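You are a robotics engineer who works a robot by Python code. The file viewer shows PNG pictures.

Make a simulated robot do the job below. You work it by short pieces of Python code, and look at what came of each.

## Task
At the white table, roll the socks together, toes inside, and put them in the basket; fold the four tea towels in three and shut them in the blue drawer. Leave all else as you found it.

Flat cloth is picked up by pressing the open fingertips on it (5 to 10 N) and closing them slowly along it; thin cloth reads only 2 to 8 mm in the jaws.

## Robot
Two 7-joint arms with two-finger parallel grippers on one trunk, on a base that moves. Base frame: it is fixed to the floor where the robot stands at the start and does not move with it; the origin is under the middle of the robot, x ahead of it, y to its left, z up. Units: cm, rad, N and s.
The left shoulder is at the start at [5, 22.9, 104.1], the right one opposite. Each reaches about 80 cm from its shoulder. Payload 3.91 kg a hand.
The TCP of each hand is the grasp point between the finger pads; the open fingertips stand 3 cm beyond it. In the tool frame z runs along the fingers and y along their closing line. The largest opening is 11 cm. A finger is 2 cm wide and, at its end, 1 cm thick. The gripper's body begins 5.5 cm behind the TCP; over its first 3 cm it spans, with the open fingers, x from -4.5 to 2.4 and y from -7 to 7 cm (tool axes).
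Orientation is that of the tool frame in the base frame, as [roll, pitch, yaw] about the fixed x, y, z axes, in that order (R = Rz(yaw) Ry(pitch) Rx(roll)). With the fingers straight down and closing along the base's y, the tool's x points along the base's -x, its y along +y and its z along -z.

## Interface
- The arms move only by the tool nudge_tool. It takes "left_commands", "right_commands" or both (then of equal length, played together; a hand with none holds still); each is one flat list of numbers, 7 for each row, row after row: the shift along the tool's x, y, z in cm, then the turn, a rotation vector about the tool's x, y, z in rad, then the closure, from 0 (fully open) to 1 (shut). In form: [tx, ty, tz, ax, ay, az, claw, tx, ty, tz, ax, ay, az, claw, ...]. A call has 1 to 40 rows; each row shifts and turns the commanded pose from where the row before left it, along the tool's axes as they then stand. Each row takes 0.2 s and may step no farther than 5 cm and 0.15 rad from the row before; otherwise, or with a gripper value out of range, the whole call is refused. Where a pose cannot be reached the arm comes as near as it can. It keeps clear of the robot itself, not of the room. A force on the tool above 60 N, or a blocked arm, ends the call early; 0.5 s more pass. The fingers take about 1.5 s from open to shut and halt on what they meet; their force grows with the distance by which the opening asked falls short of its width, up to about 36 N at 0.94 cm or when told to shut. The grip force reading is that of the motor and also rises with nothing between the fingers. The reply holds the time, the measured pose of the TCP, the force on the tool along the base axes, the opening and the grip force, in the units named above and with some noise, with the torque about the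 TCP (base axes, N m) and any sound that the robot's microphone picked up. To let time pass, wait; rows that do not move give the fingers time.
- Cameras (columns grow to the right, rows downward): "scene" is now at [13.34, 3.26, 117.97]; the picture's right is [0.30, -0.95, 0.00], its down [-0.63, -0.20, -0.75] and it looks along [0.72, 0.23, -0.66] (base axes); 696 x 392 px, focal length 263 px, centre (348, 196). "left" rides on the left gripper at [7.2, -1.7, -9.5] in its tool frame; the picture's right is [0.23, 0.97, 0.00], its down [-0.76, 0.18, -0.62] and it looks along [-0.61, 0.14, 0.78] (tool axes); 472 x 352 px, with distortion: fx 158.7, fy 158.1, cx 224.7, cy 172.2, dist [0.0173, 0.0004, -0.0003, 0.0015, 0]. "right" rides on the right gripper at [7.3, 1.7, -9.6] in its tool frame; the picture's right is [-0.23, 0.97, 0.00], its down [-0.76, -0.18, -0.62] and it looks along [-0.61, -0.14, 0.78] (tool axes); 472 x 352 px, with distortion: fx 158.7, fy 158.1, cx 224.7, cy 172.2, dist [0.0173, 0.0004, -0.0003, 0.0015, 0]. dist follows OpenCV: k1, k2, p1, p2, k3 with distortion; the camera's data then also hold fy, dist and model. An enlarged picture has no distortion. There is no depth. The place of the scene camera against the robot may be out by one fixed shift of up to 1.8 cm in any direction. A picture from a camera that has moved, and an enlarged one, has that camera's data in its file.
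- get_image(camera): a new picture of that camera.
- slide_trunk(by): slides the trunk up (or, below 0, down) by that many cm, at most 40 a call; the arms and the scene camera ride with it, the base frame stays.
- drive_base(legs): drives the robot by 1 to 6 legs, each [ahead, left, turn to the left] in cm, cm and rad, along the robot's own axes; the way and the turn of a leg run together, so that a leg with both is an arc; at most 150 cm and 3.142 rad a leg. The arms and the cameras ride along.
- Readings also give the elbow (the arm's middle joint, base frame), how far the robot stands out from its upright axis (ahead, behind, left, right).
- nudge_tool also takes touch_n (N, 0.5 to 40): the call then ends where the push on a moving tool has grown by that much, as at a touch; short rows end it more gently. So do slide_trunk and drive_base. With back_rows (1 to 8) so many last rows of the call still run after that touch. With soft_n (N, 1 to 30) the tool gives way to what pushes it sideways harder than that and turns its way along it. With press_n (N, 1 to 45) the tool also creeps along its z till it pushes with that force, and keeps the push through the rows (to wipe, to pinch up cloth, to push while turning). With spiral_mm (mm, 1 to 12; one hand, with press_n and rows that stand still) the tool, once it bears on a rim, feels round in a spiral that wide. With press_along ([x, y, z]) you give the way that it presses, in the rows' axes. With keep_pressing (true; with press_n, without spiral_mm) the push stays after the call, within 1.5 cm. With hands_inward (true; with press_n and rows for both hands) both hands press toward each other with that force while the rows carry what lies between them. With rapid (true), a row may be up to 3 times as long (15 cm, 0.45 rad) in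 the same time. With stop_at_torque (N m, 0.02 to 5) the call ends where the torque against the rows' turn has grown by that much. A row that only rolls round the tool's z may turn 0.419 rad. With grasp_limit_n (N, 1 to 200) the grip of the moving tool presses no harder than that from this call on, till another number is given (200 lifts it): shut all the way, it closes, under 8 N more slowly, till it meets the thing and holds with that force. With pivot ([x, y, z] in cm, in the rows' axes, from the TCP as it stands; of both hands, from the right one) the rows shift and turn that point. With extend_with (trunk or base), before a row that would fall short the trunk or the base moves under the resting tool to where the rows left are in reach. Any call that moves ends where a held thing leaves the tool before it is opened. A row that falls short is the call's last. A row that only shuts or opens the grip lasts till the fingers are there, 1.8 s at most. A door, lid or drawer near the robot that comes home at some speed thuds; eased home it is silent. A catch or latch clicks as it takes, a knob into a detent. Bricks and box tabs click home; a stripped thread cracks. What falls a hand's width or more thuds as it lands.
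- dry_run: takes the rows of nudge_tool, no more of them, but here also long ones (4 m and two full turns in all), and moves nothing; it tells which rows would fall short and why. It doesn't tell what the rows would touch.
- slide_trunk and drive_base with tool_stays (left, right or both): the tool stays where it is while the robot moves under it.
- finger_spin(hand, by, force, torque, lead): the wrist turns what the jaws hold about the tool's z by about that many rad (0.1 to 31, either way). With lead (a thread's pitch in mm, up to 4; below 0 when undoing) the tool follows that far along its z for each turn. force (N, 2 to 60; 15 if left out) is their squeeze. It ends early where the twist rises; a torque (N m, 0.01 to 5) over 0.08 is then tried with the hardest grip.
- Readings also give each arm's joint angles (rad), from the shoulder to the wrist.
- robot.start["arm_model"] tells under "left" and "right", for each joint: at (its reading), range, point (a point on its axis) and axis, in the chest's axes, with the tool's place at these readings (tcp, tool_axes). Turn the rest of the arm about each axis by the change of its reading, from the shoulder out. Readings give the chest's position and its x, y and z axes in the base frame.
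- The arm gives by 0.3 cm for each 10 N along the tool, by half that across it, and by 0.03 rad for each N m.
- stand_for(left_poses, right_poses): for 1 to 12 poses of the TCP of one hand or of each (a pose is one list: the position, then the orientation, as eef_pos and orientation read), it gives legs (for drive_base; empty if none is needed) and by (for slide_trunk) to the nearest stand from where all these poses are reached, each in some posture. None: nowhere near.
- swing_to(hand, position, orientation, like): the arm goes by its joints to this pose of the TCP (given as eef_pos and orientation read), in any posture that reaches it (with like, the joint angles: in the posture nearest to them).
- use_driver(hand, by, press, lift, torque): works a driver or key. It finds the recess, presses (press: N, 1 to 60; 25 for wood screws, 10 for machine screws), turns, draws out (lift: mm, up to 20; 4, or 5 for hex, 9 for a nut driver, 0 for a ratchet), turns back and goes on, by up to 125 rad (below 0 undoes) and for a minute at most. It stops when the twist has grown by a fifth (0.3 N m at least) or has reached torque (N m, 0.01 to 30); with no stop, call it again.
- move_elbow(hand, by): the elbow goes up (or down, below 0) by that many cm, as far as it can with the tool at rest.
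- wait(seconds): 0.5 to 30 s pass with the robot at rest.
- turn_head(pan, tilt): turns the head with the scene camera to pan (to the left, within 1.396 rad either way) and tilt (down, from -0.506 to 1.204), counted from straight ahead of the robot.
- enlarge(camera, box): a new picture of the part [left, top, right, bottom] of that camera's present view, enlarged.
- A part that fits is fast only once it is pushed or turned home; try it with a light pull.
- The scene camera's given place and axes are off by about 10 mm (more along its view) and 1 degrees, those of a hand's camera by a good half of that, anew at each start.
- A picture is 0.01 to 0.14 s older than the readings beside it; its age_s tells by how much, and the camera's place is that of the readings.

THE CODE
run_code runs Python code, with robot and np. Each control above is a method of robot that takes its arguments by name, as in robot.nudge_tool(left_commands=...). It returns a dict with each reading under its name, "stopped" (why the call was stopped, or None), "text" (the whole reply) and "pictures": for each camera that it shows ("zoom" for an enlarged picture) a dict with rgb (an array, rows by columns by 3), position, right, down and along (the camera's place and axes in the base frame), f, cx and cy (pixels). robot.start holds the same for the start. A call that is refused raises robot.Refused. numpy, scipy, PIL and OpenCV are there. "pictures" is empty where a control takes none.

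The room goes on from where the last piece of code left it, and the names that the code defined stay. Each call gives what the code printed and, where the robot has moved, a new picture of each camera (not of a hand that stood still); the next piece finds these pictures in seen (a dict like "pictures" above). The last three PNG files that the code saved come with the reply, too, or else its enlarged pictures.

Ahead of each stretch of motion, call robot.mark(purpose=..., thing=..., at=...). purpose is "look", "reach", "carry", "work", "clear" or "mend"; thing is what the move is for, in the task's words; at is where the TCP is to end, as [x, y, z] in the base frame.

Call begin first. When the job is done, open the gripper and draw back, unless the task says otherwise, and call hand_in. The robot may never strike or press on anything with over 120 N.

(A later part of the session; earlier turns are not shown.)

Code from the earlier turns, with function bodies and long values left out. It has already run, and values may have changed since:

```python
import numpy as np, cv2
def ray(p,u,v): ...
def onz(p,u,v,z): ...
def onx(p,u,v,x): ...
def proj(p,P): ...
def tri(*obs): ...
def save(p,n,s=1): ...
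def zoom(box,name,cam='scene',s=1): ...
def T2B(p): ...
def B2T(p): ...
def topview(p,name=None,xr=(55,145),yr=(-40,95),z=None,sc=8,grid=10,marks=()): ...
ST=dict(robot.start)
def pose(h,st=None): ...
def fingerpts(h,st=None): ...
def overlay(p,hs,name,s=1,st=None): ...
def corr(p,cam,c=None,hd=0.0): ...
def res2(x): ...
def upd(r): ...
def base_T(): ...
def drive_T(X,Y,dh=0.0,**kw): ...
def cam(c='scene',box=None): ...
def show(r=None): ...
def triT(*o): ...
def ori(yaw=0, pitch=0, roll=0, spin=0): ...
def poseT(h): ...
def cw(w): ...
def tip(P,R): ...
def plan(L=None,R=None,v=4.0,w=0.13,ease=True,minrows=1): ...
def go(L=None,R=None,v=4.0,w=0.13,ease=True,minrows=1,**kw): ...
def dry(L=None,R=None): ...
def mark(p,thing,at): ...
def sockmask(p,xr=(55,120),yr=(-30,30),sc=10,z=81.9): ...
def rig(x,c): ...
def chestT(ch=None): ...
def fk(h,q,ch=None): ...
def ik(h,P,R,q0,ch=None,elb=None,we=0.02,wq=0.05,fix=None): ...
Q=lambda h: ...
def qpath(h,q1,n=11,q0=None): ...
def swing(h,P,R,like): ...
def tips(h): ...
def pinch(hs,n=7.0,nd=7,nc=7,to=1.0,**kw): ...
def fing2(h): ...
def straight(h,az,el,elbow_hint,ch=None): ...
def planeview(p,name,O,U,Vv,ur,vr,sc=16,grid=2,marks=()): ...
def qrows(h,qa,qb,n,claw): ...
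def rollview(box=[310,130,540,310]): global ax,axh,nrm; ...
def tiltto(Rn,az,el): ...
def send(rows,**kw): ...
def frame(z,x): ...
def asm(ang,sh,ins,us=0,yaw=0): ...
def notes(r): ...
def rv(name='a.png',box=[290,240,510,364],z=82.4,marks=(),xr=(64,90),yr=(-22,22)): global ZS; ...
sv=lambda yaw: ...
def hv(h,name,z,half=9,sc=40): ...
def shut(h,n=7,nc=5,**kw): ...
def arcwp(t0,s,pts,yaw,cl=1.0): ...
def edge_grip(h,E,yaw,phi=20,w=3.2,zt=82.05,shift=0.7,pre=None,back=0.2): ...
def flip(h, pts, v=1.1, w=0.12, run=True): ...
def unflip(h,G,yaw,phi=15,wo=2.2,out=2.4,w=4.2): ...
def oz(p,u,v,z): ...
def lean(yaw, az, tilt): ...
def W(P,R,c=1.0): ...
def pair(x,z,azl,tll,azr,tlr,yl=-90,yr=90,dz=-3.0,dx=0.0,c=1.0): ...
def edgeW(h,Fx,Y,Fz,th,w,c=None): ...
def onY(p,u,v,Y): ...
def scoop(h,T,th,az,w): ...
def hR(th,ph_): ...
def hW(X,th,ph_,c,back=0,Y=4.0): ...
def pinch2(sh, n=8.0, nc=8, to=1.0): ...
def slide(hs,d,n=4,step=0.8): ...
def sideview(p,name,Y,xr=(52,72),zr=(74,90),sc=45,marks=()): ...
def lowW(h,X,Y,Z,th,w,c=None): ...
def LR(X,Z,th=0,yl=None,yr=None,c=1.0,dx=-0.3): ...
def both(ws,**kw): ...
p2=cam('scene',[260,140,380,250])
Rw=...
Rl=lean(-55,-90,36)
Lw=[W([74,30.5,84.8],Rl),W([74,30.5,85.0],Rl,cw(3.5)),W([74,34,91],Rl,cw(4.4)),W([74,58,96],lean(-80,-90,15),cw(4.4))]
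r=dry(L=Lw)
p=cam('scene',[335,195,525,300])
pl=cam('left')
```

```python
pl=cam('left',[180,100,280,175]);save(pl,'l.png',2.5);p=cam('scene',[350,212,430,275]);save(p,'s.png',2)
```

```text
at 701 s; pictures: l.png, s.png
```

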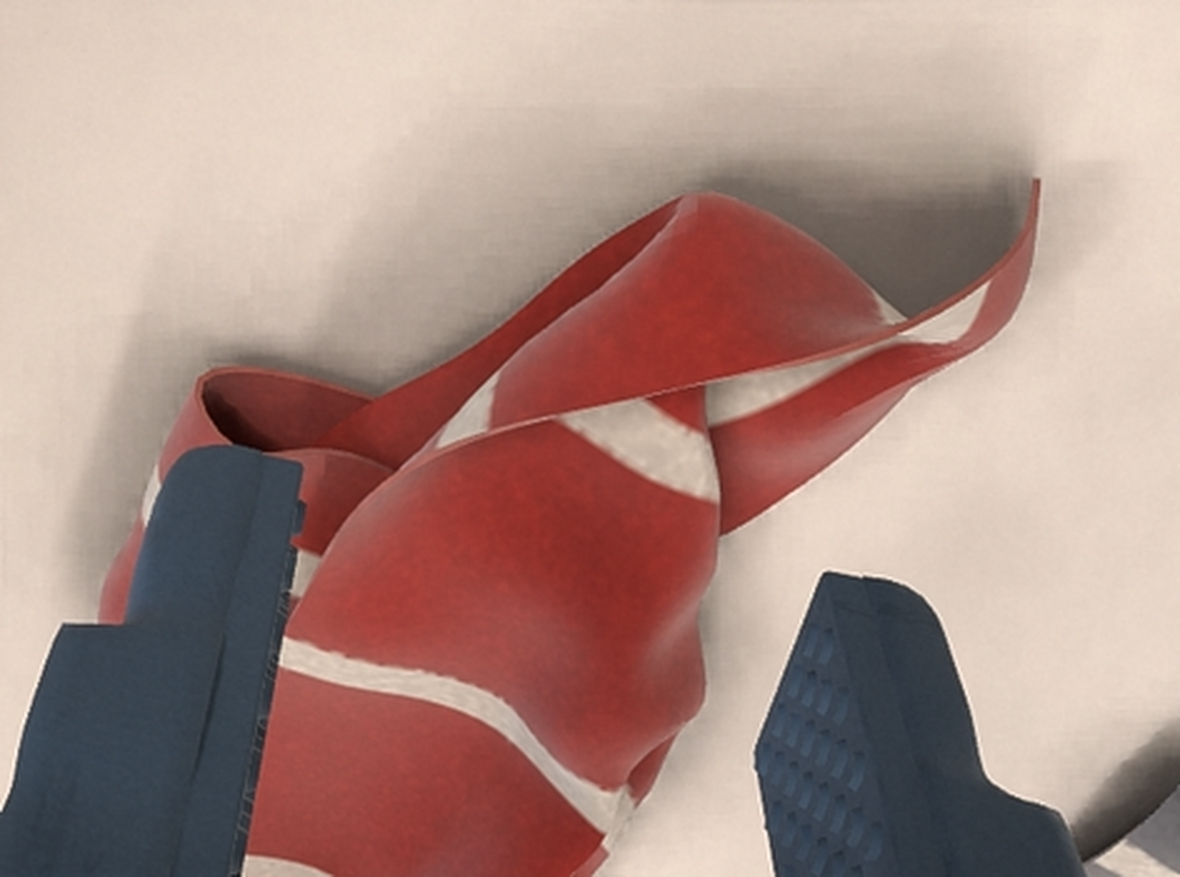

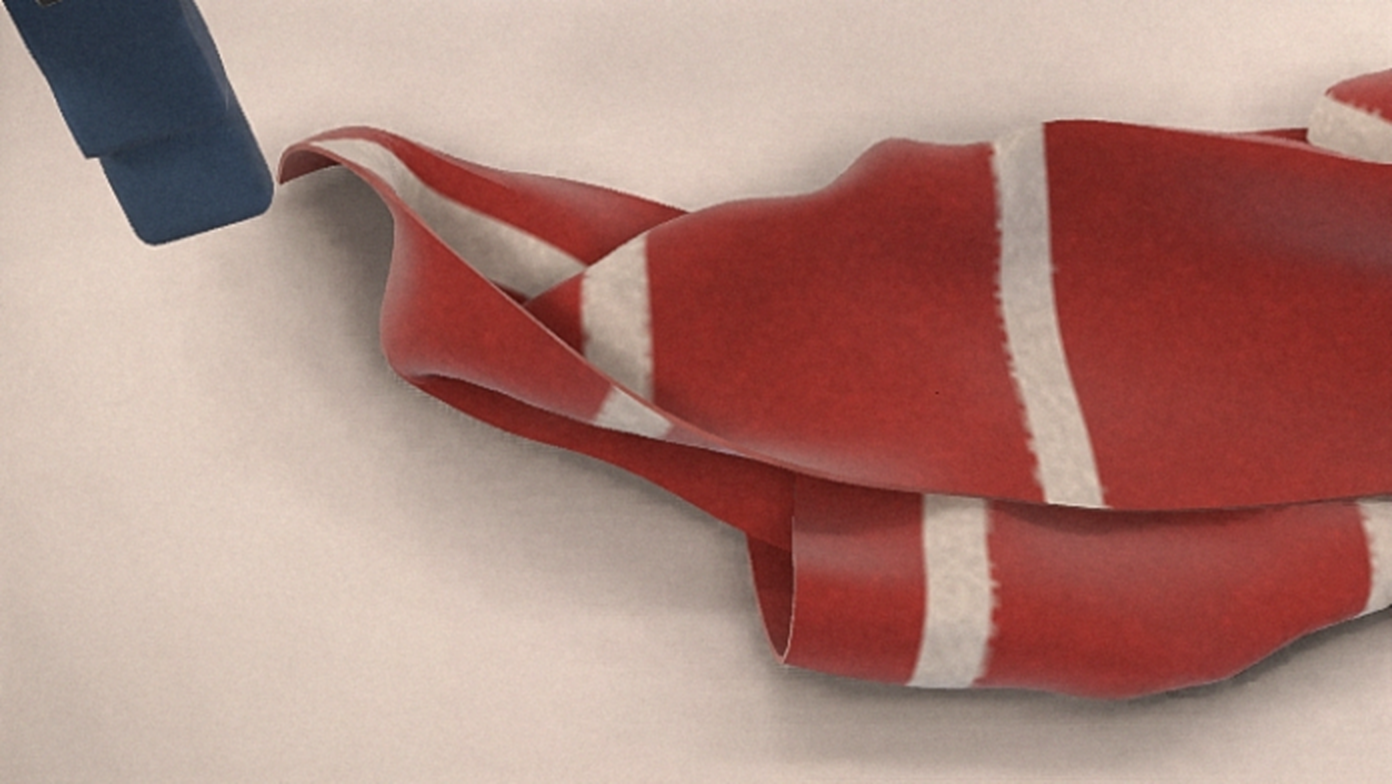

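```python
for n,s,l in [('C tip',(279,183),(1037,179)),('stripe a',(318,146),(988,283)),('stripe b',(350,163),(905,332)),('stripe4',(615,385),(640,397)),('tube fold',(785,662),(203,378)),('tube top',(795,475),(395,470)),('nose',(405,378),(690,193))]:
    print(n,triT((p,s[0]/2,s[1]/2),(pl,l[0]/2.5,l[1]/2.5)))
topview(cam('scene',[335,195,525,300]),'t.png',xr=(66,88),yr=(20,60),z=83,sc=30,grid=2)
```

```text
C tip (array([81.24, 56.22, 82.06]), array([0.02, 0.02]))
stripe a (array([80.74, 55.52, 84.  ]), array([0.03, 0.03]))
stripe b (array([79.66, 54.96, 85.03]), array([0., 0.]))
stripe4 (array([77.62, 49.7 , 81.25]), array([0.38, 0.38]))
tube fold (array([70.9 , 47.54, 82.55]), array([0.03, 0.03]))
tube top (array([74.53, 46.97, 82.49]), array([0.06, 0.06]))
nose (array([76.73, 53.93, 82.24]), array([0.01, 0.01]))
at 701 s; pictures: t.png
```

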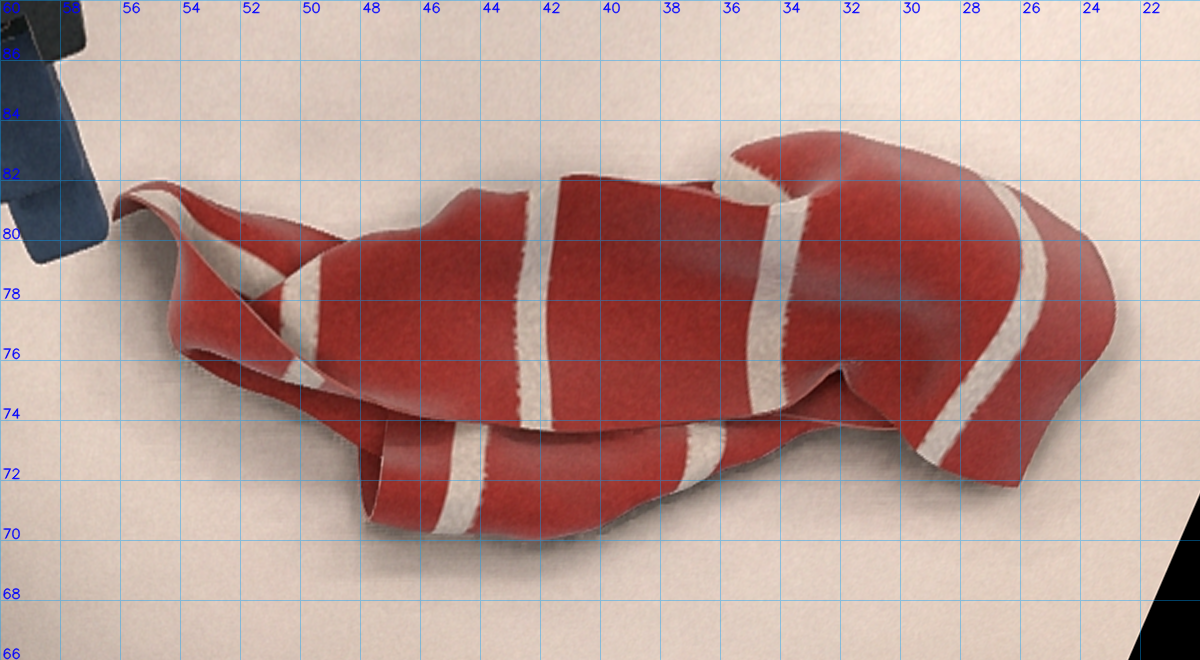

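```python
RC=ori(-80)
mark('reach','red tea towel',[80.1,55.5,87])
Lw=[W([79.8,55.8,89],RC,cw(3.6)),W([80.0,55.55,83.9],RC,cw(3.4))]
Rw=[W([64,26,98],ori(90),cw(4.4)),W([68,34,96],ori(125),cw(4.4))]
r=dry(L=Lw,R=Rw)
if 'every row' in r['text']:
    go(L=Lw,R=Rw,v=3.5)
    save(cam('left',[160,90,300,195]),'a.png',1.5)
    go(L=[W([80.1,55.55,83.9],RC,1.0)],minrows=5);upd(robot.wait(seconds=0.5))
print(ST['left_width'],ST['left_grasp_force'])
if ST['left_width']>0.08:
    mark('work','red tea towel',[83,62,96])
    go(L=[W([80.5,56.5,88],RC),W([83,61.5,93],lean(-85,-90,10))],v=2)
p=cam('scene',[300,180,490,290]);save(p,'s.png',2);save(cam('left'),'l.png',2)
```

```text
every row is in reach
0.17 35.9
at 708 s; pictures: scene, right, left, a.png, s.png, l.png
```

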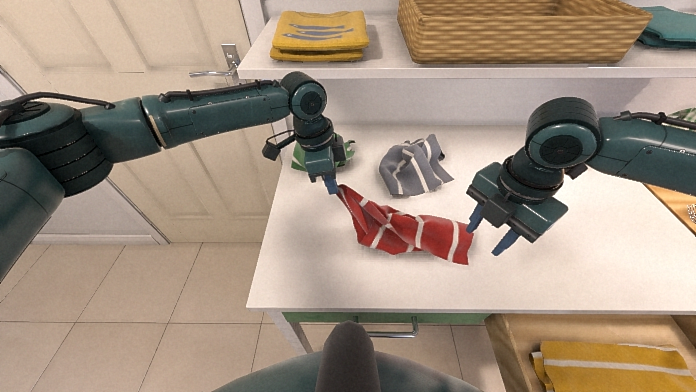

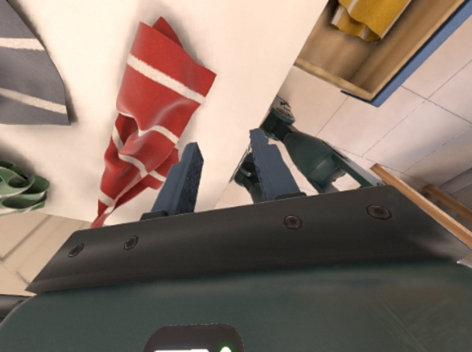

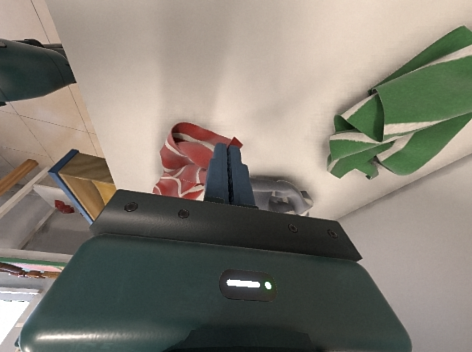

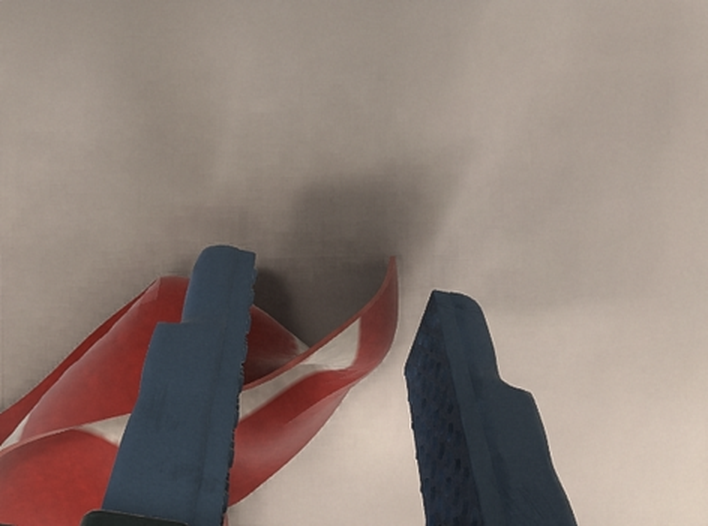

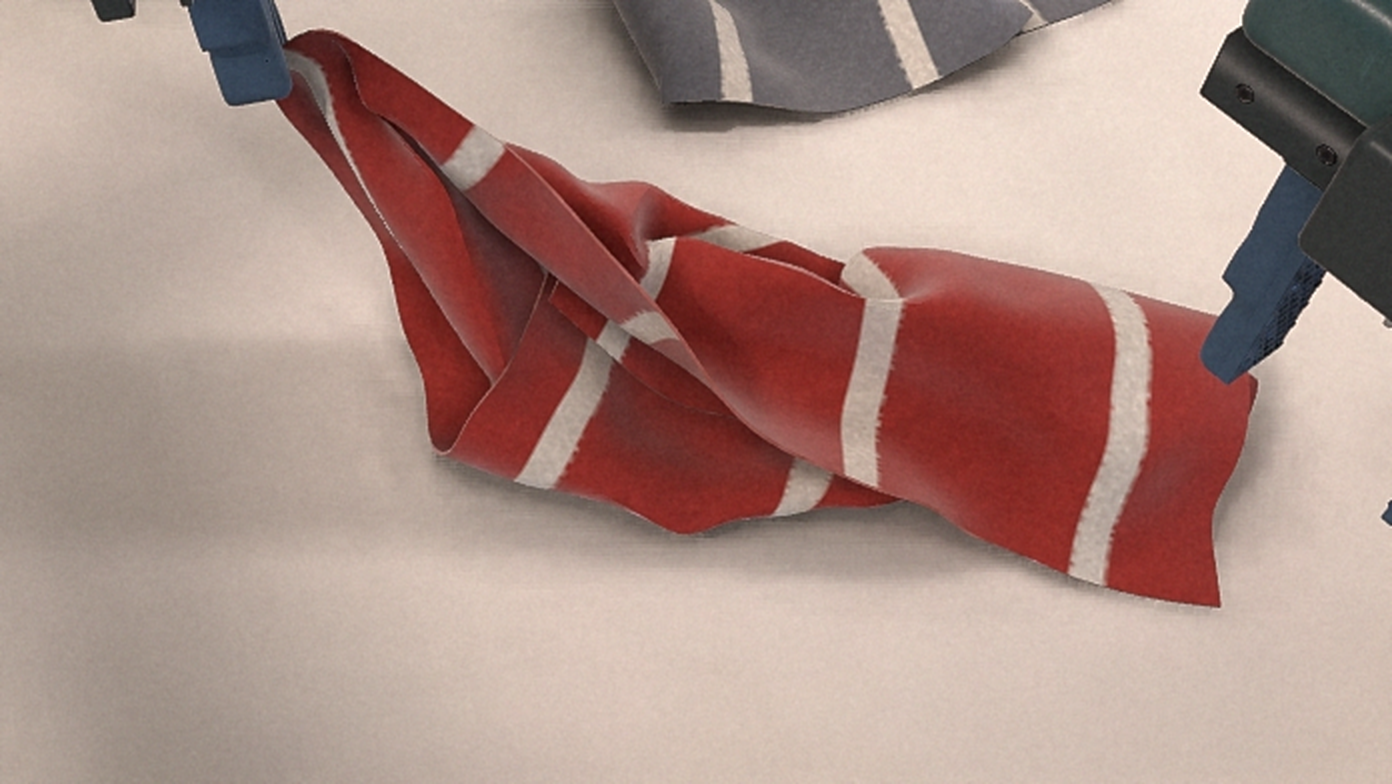

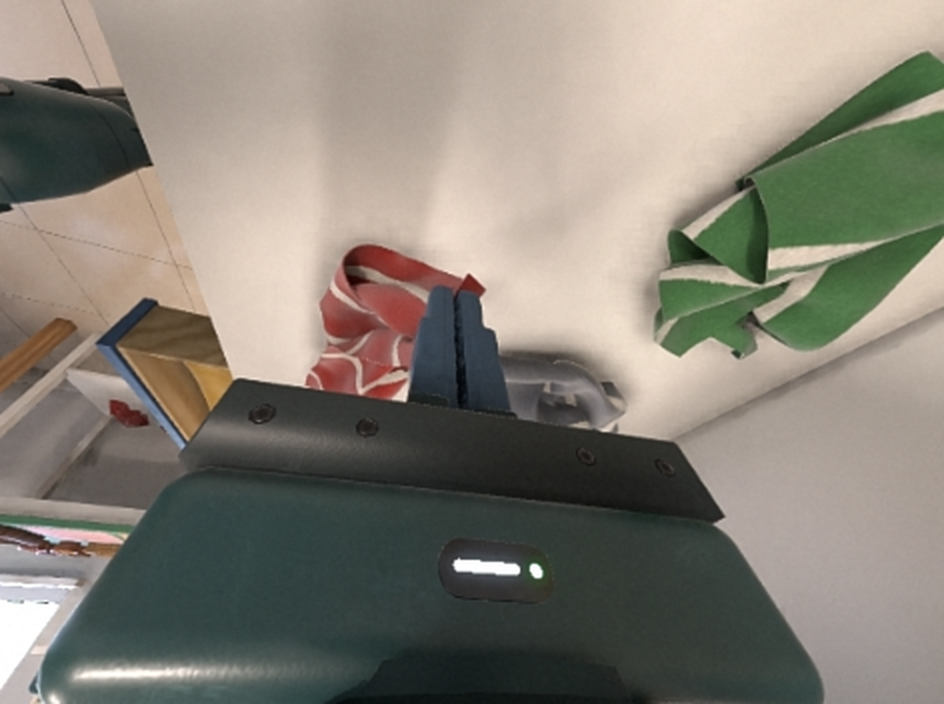

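```python
p=cam('scene',[355,205,420,255]);save(p,'s.png',2)
pl=cam('left',[145,115,235,205]);save(pl,'l.png',2.5);pr=cam('right',[80,5,230,215]);save(pr,'r.png',2.5)
```

```text
at 708 s; pictures: s.png, l.png, r.png
```

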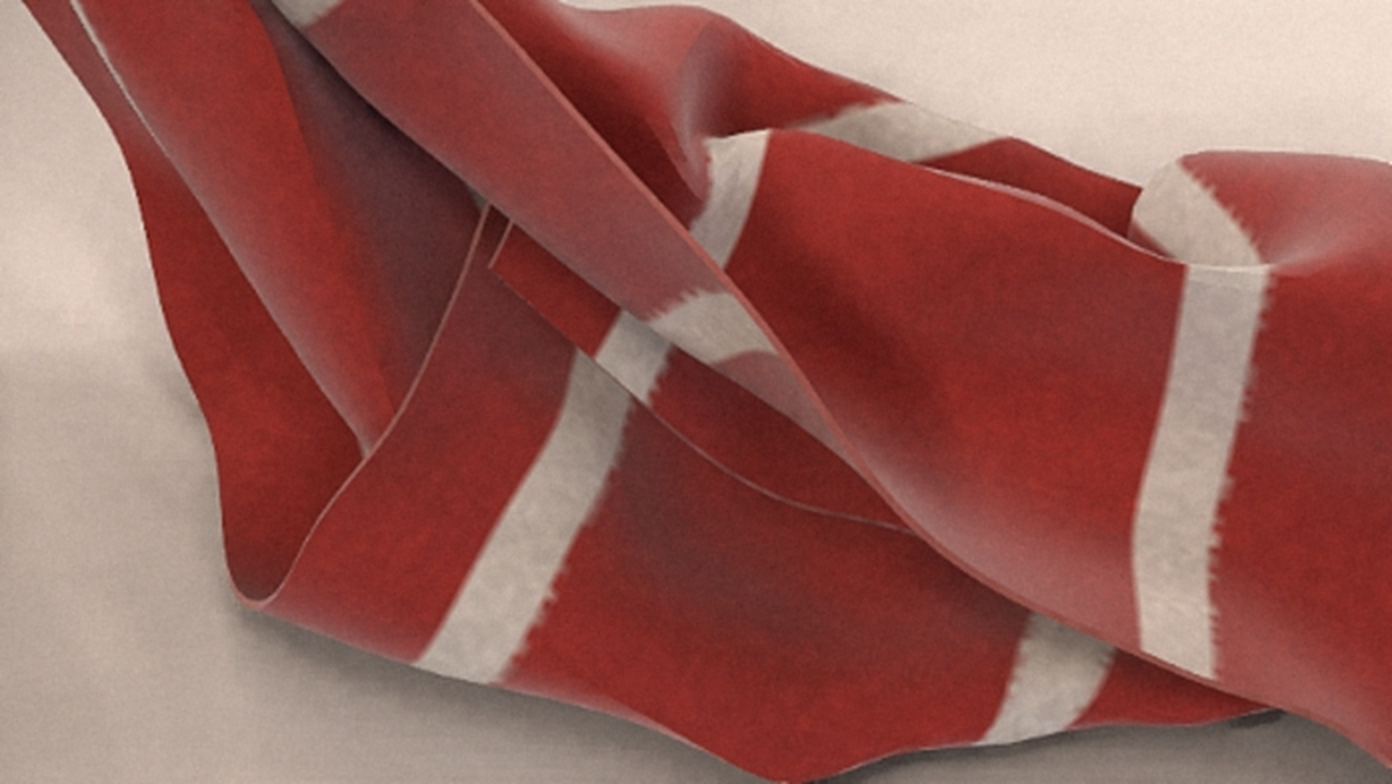

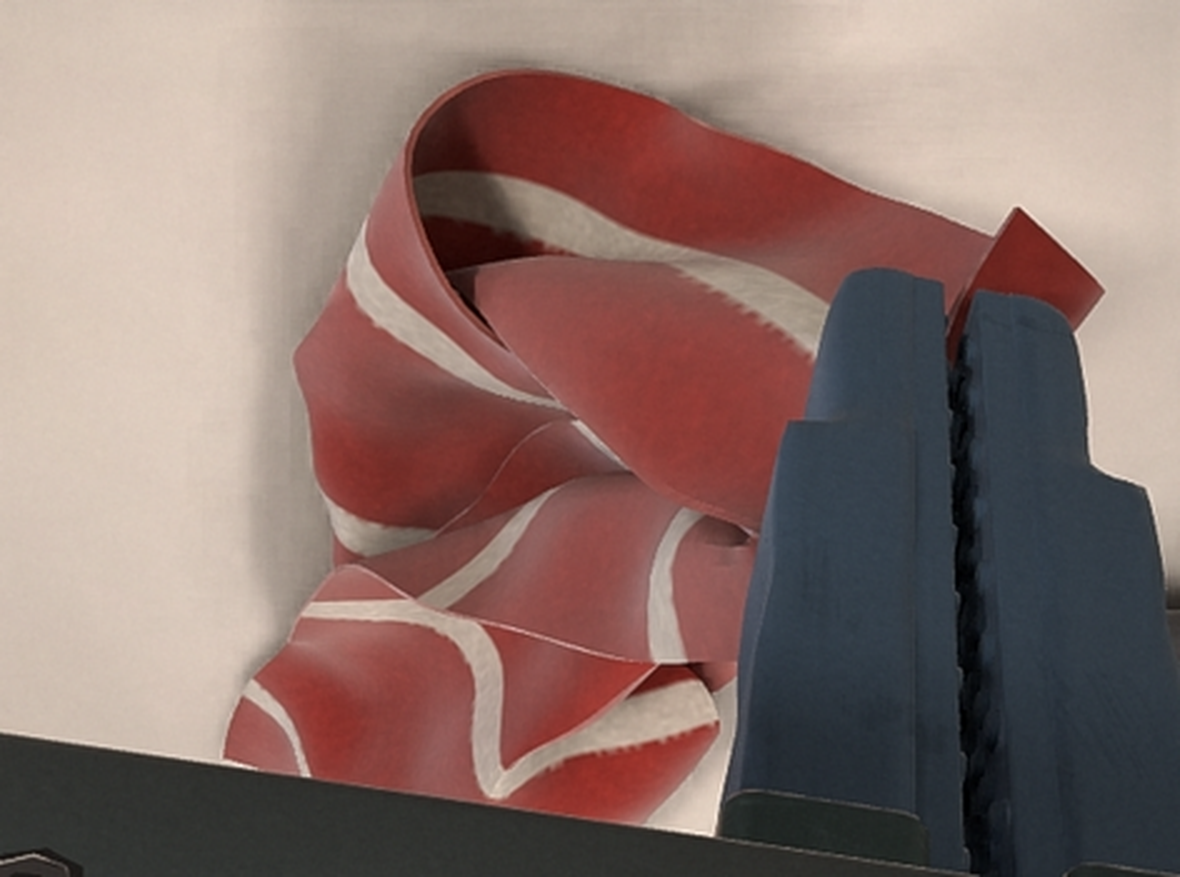

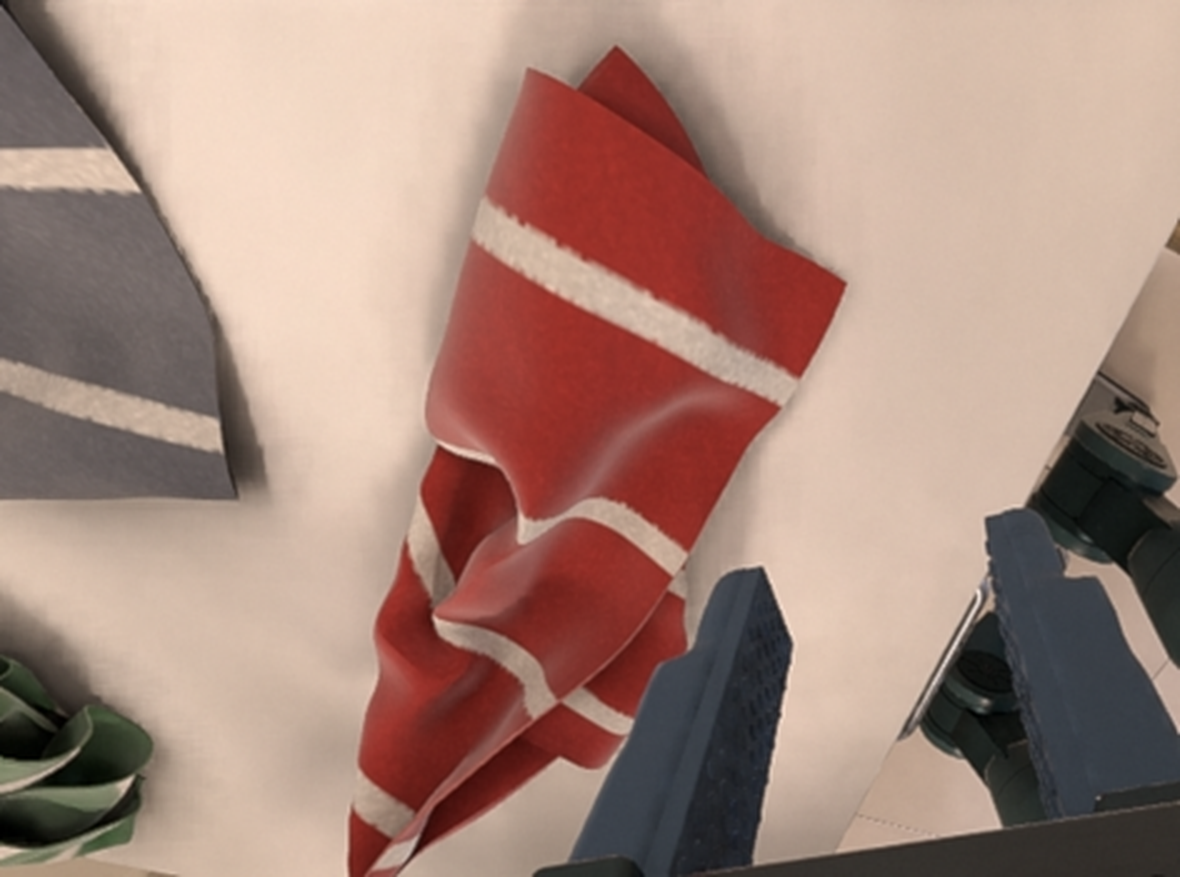

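```python
p=cam('scene',[400,205,500,275]);topview(p,'t.png',xr=(66,88),yr=(22,46),z=82.1,sc=36,grid=1)
print(triT((p,*[c for c in (0,0)]),(pr,845/2.5,284/2.5)) if False else '')
print(oz(pr,845/2.5,284/2.5,82.1),oz(pr,790/2.5,392/2.5,82.1),oz(pr,765/2.5,237/2.5,82.1),oz(pr,700/2.5,167/2.5,82.3))
```

```text
[70.5 30.9 82.1] [71.3 34.8 82.1] [73.3 30.6 82.1] [75.6 29.6 82.3]
at 708 s; pictures: t.png
```

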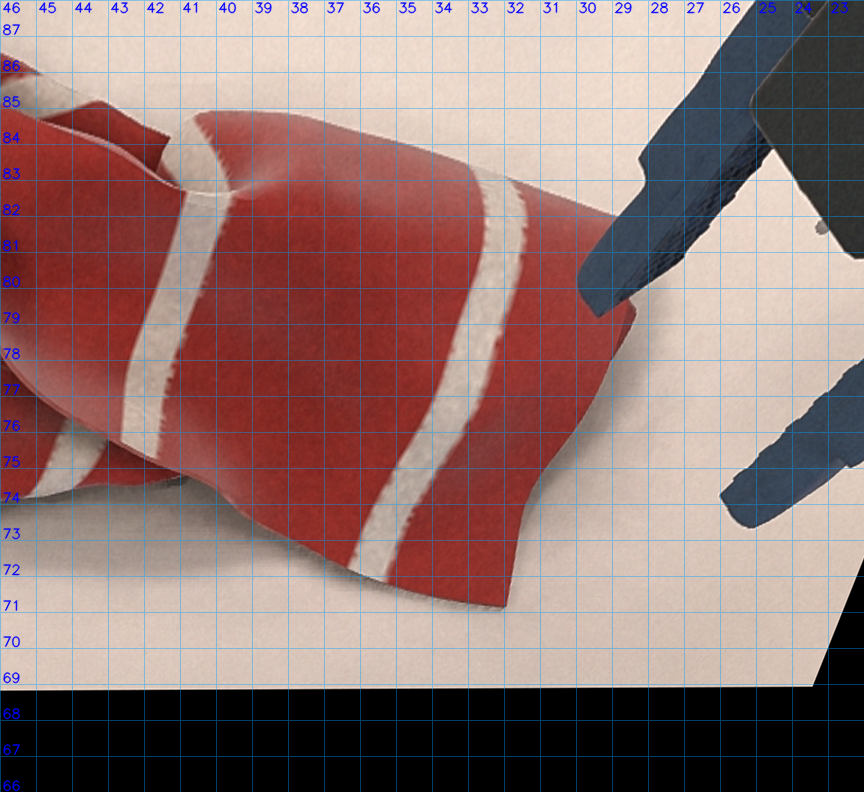

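```python
RA=ori(-10)
mark('reach','red tea towel',[71.9,33.8,85.2])
Rw=[W([70,33.5,92],ori(55),cw(4.4)),W([71.8,33.8,86],RA,cw(4.4)),W([71.9,33.8,82.9],RA,cw(4.4))]
r=dry(R=Rw)
if 'every row' in r['text']:
    go(R=Rw,v=3,w=0.145)
    pinch(['right'],n=8,nd=6,nc=0)
    hv('right','r.png',82.0,half=7,sc=45)
    t0=ST['time'];r=shut('right',n=8,nc=8);print(ST['time']-t0,r['stopped'])
save(cam('right',[150,70,330,205]),'r2.png',2)
```

```text
every row is in reach
down right [71.95 33.87 82.14] [ 0.25 -0.26 10.1 ]
shut right [72.01 33.93 82.11] [0.75 1.47 9.6 ] 0.31 7.5
8.399999999999977 None
at 723 s; pictures: scene, right, r.png, r2.png
```

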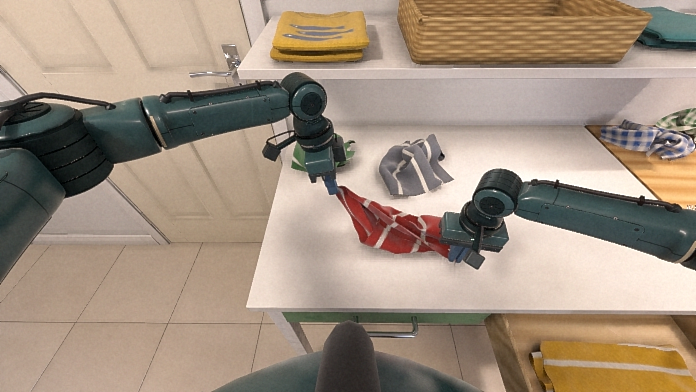

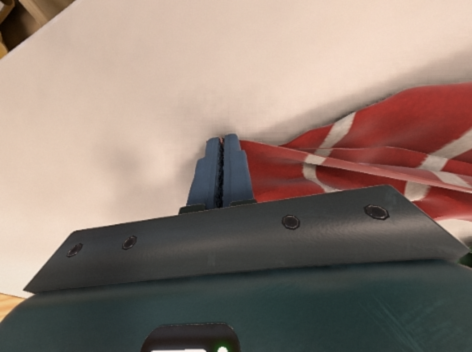

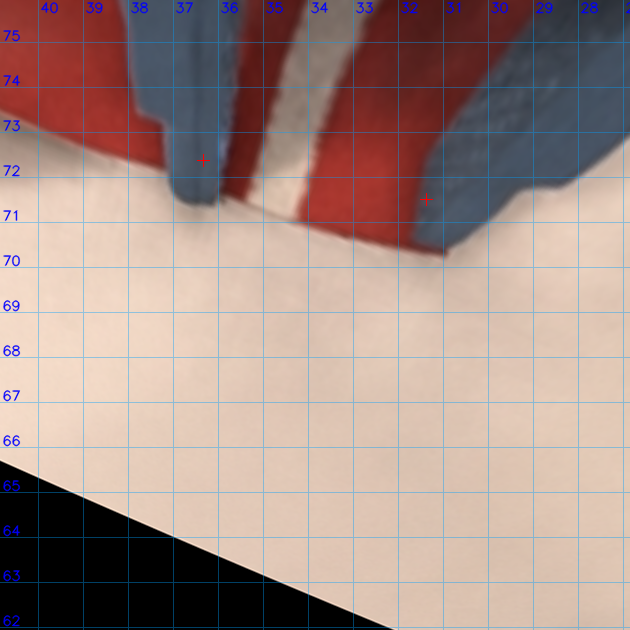

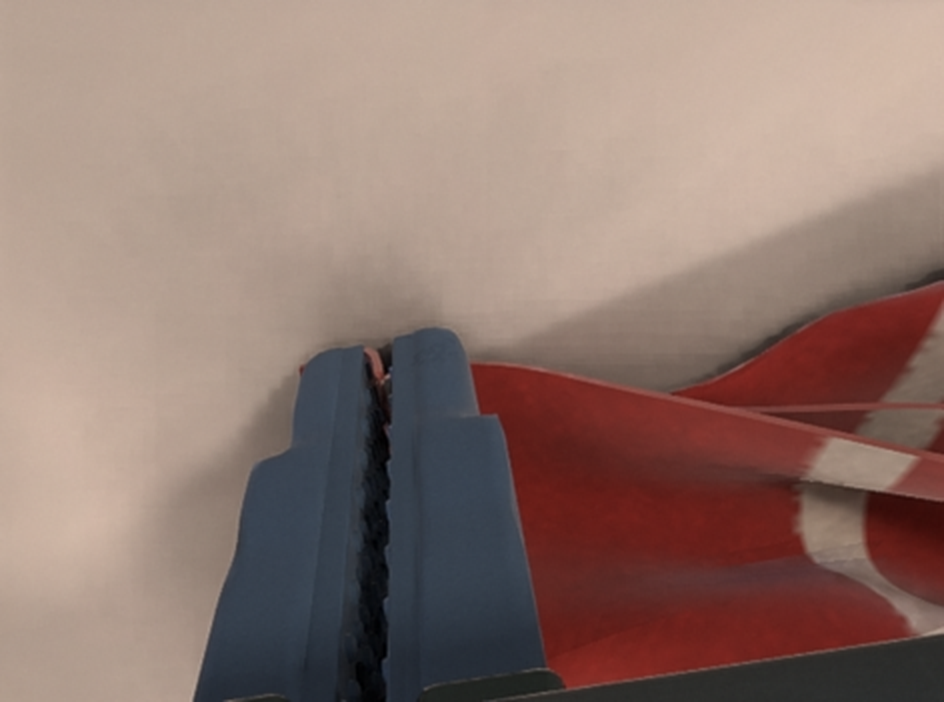

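```python
mark('work','red tea towel',[66,40,120])
Lw=[W([80,63,98],lean(-85,-90,12)),W([72,68,110],lean(-85,-90,20)),W([66,70,118],lean(-85,-90,30))]
Rw=[W([72,34.5,91],RA),W([69,38.3,107],lean(0,90,15)),W([66,40,118],lean(10,90,30))]
r=dry(L=Lw,R=Rw)
if 'every row' in r['text']: go(L=Lw,R=Rw,v=3.5)
print(ST['left_width'],ST['right_width'],B2T(ST['left_ft_force']),B2T(ST['right_ft_force']))
p=cam('scene');save(p,'s.png',2);save(np.hstack([cam('left')['rgb'],cam('right')['rgb']]),'h.png',1.5)
```

```text
every row is in reach
0.17 0.29 [-0.16 -0.68 -1.3 ] [0.59 0.79 0.3 ]
at 726 s; pictures: scene, right, left, s.png, h.png
```

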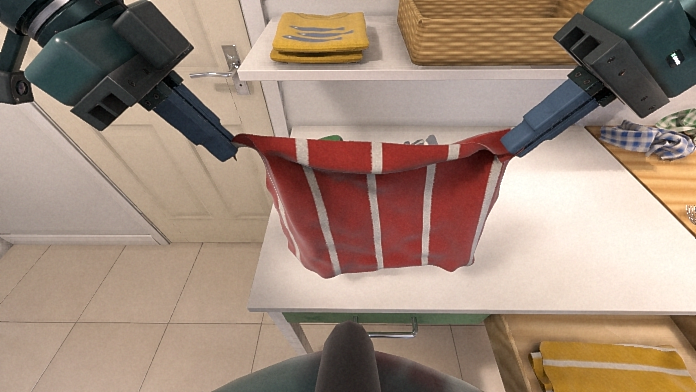

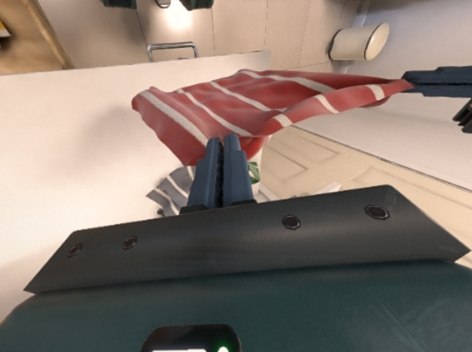

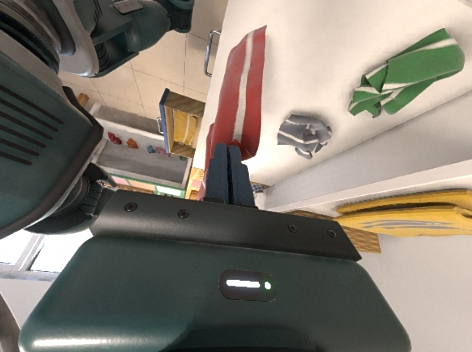

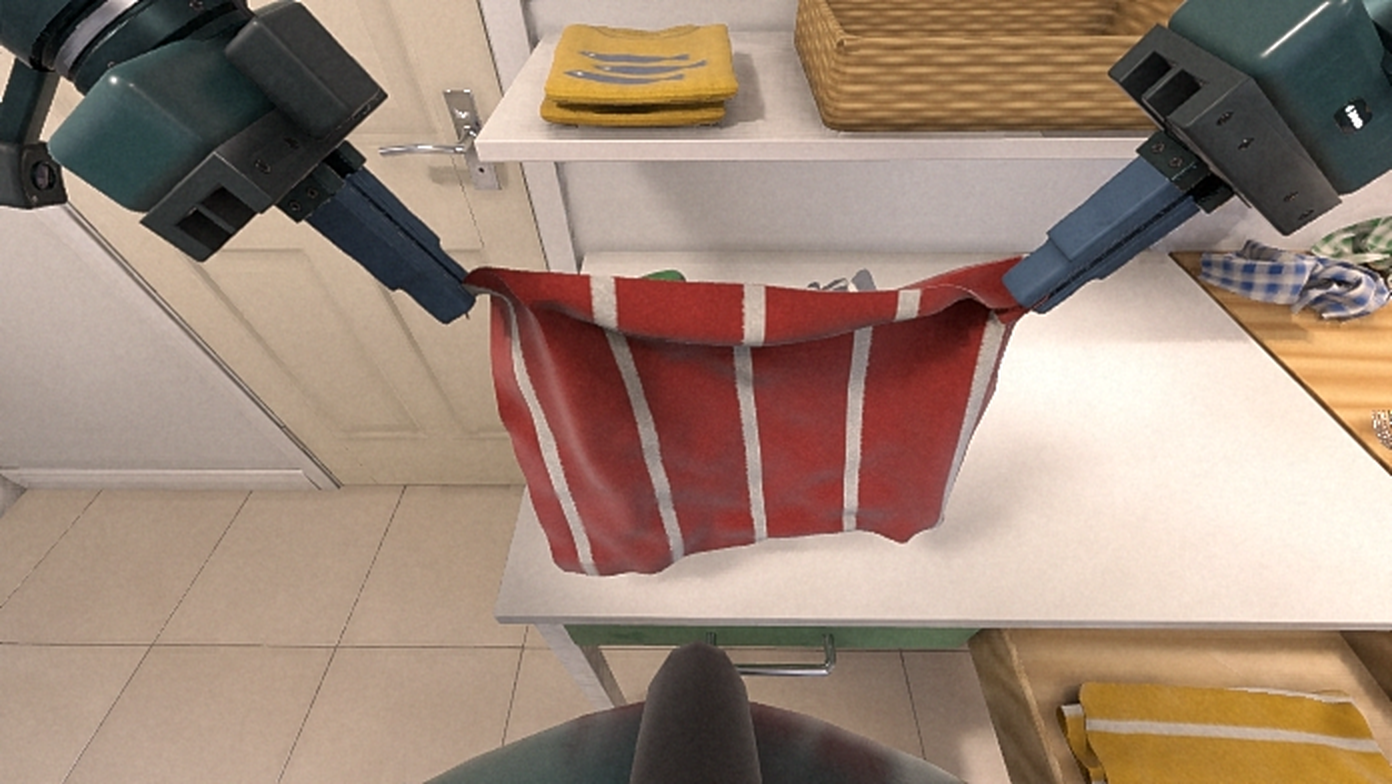

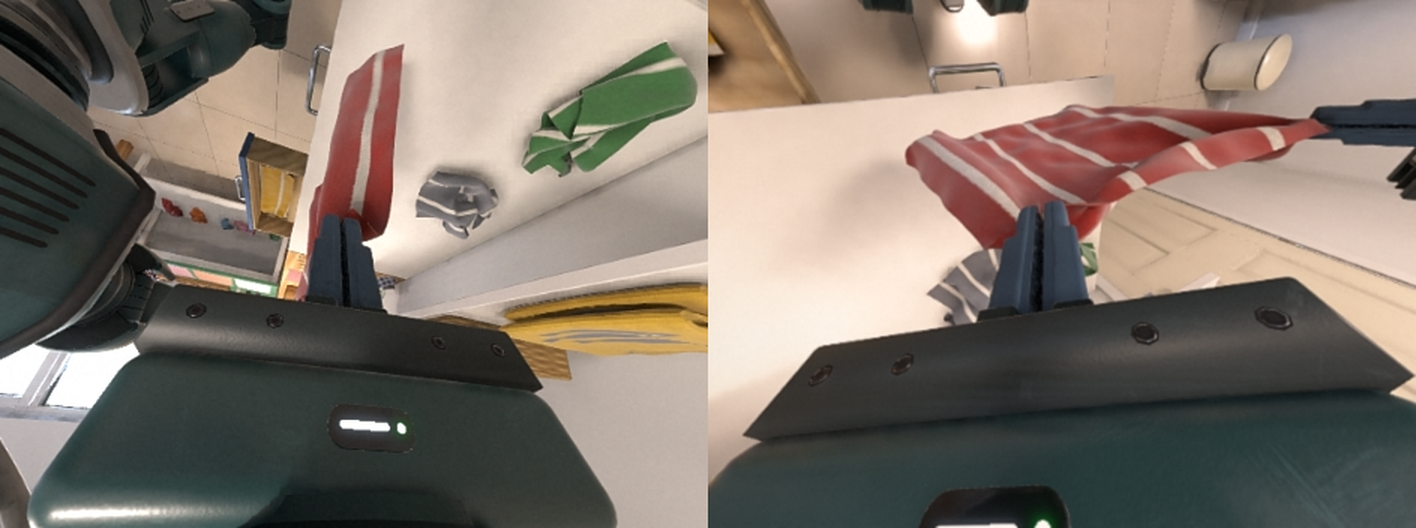

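```python
pl=cam('left',[190,10,310,160]);save(pl,'l.png',2.5);p=cam('scene',[250,200,370,290]);save(p,'s.png',2)
pl0=cam('left')
for z in (86,87.5,89): print(z,oz(pl0,267,25,z),oz(pl0,247,35,z),oz(pl0,231,53,z))
p0=cam('scene')
for z in (86,87.5,89): print(z,oz(p0,303,268,z),oz(p0,323,277,z),oz(p0,340,274,z))
```

```text
86 [70.5 66.8 86. ] [67.5 63.9 86. ] [65.5 59.5 86. ]
87.5 [70.3 67.4 87.5] [67.4 64.7 87.5] [65.4 60.4 87.5]
89 [70. 68. 89.] [67.2 65.4 89. ] [65.3 61.3 89. ]
86 [68.5 67.3 86. ] [66.6 63.1 86. ] [67.3 59.7 86. ]
87.5 [67.8 67.  87.5] [66.  62.9 87.5] [66.6 59.7 87.5]
89 [67.1 66.7 89. ] [65.3 62.7 89. ] [65.9 59.6 89. ]
at 729 s; pictures: l.png, s.png
```

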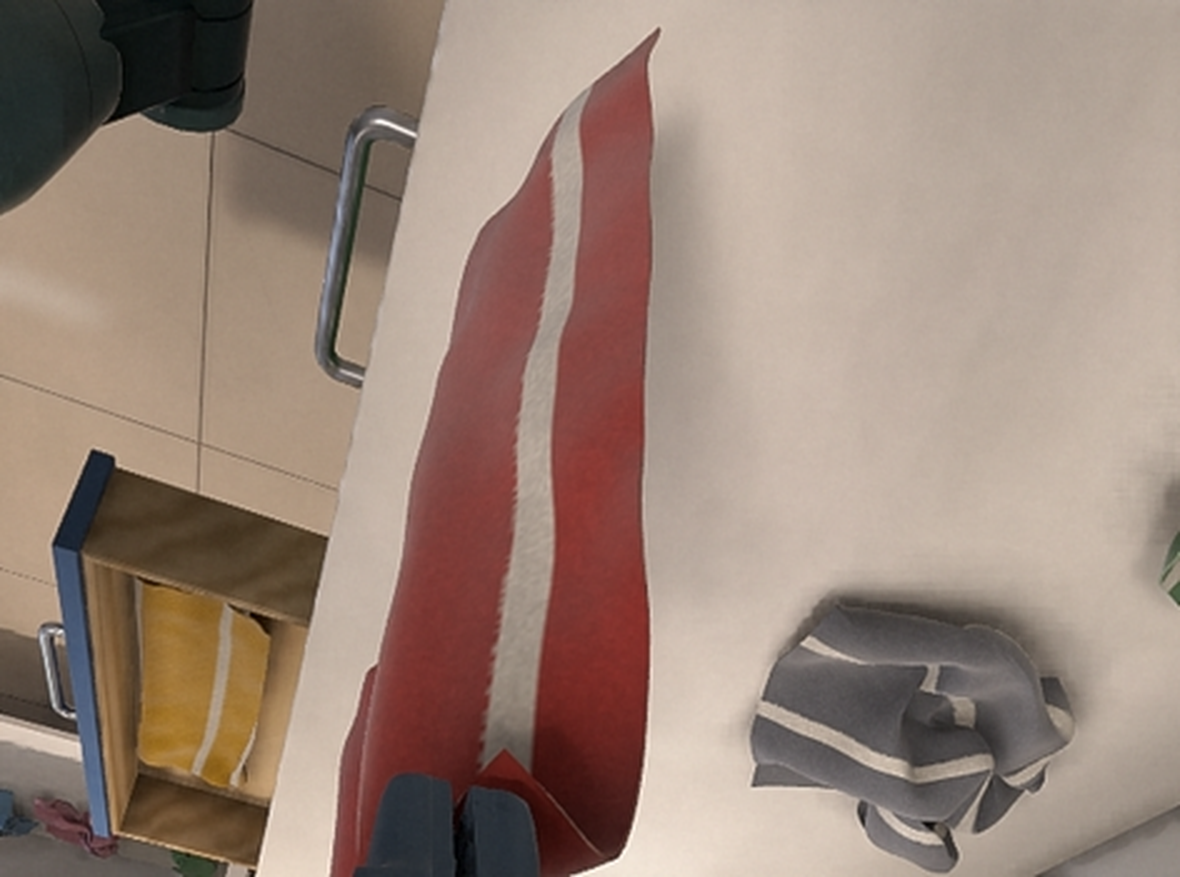

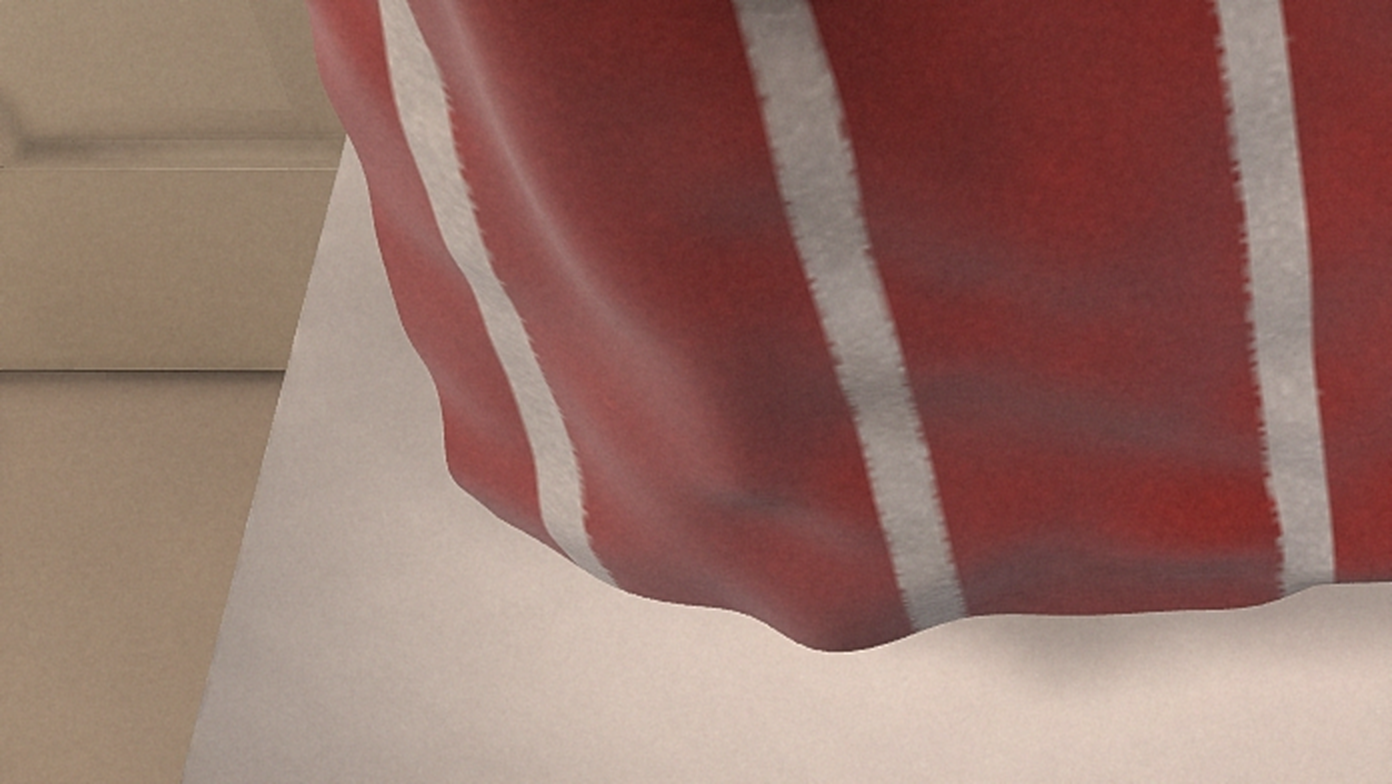

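```python
mark('work','red tea towel',[84,64,95])
Lw=[W([65.5,70.3,113],lean(-85,-85,30)),W([72,68,105.5],lean(-85,-70,28)),W([79,66,98],lean(-85,-55,25)),W([85,64.5,92.5],lean(-85,-45,25))]
Rw=[W([65.5,39.3,113],lean(10,85,30)),W([72,37,105.5],lean(5,70,26)),W([79,35,98],lean(0,50,22)),W([85,33.5,92.5],lean(0,30,22))]
r=dry(L=Lw,R=Rw)
if 'every row' in r['text']: go(L=Lw,R=Rw,v=2.5)
print(ST['left_width'],ST['right_width'],B2T(ST['left_ft_force']),B2T(ST['right_ft_force']))
p=cam('scene',[260,160,520,310]);save(p,'s.png',2);topview(p,'t.png',xr=(60,90),yr=(28,74),z=82,sc=26,grid=2)
```

```text
every row is in reach
0.17 0.29 [-0.07 -0.29 -1.3 ] [0.37 1.15 0.8 ]
at 733 s; pictures: scene, right, left, s.png, t.png
```

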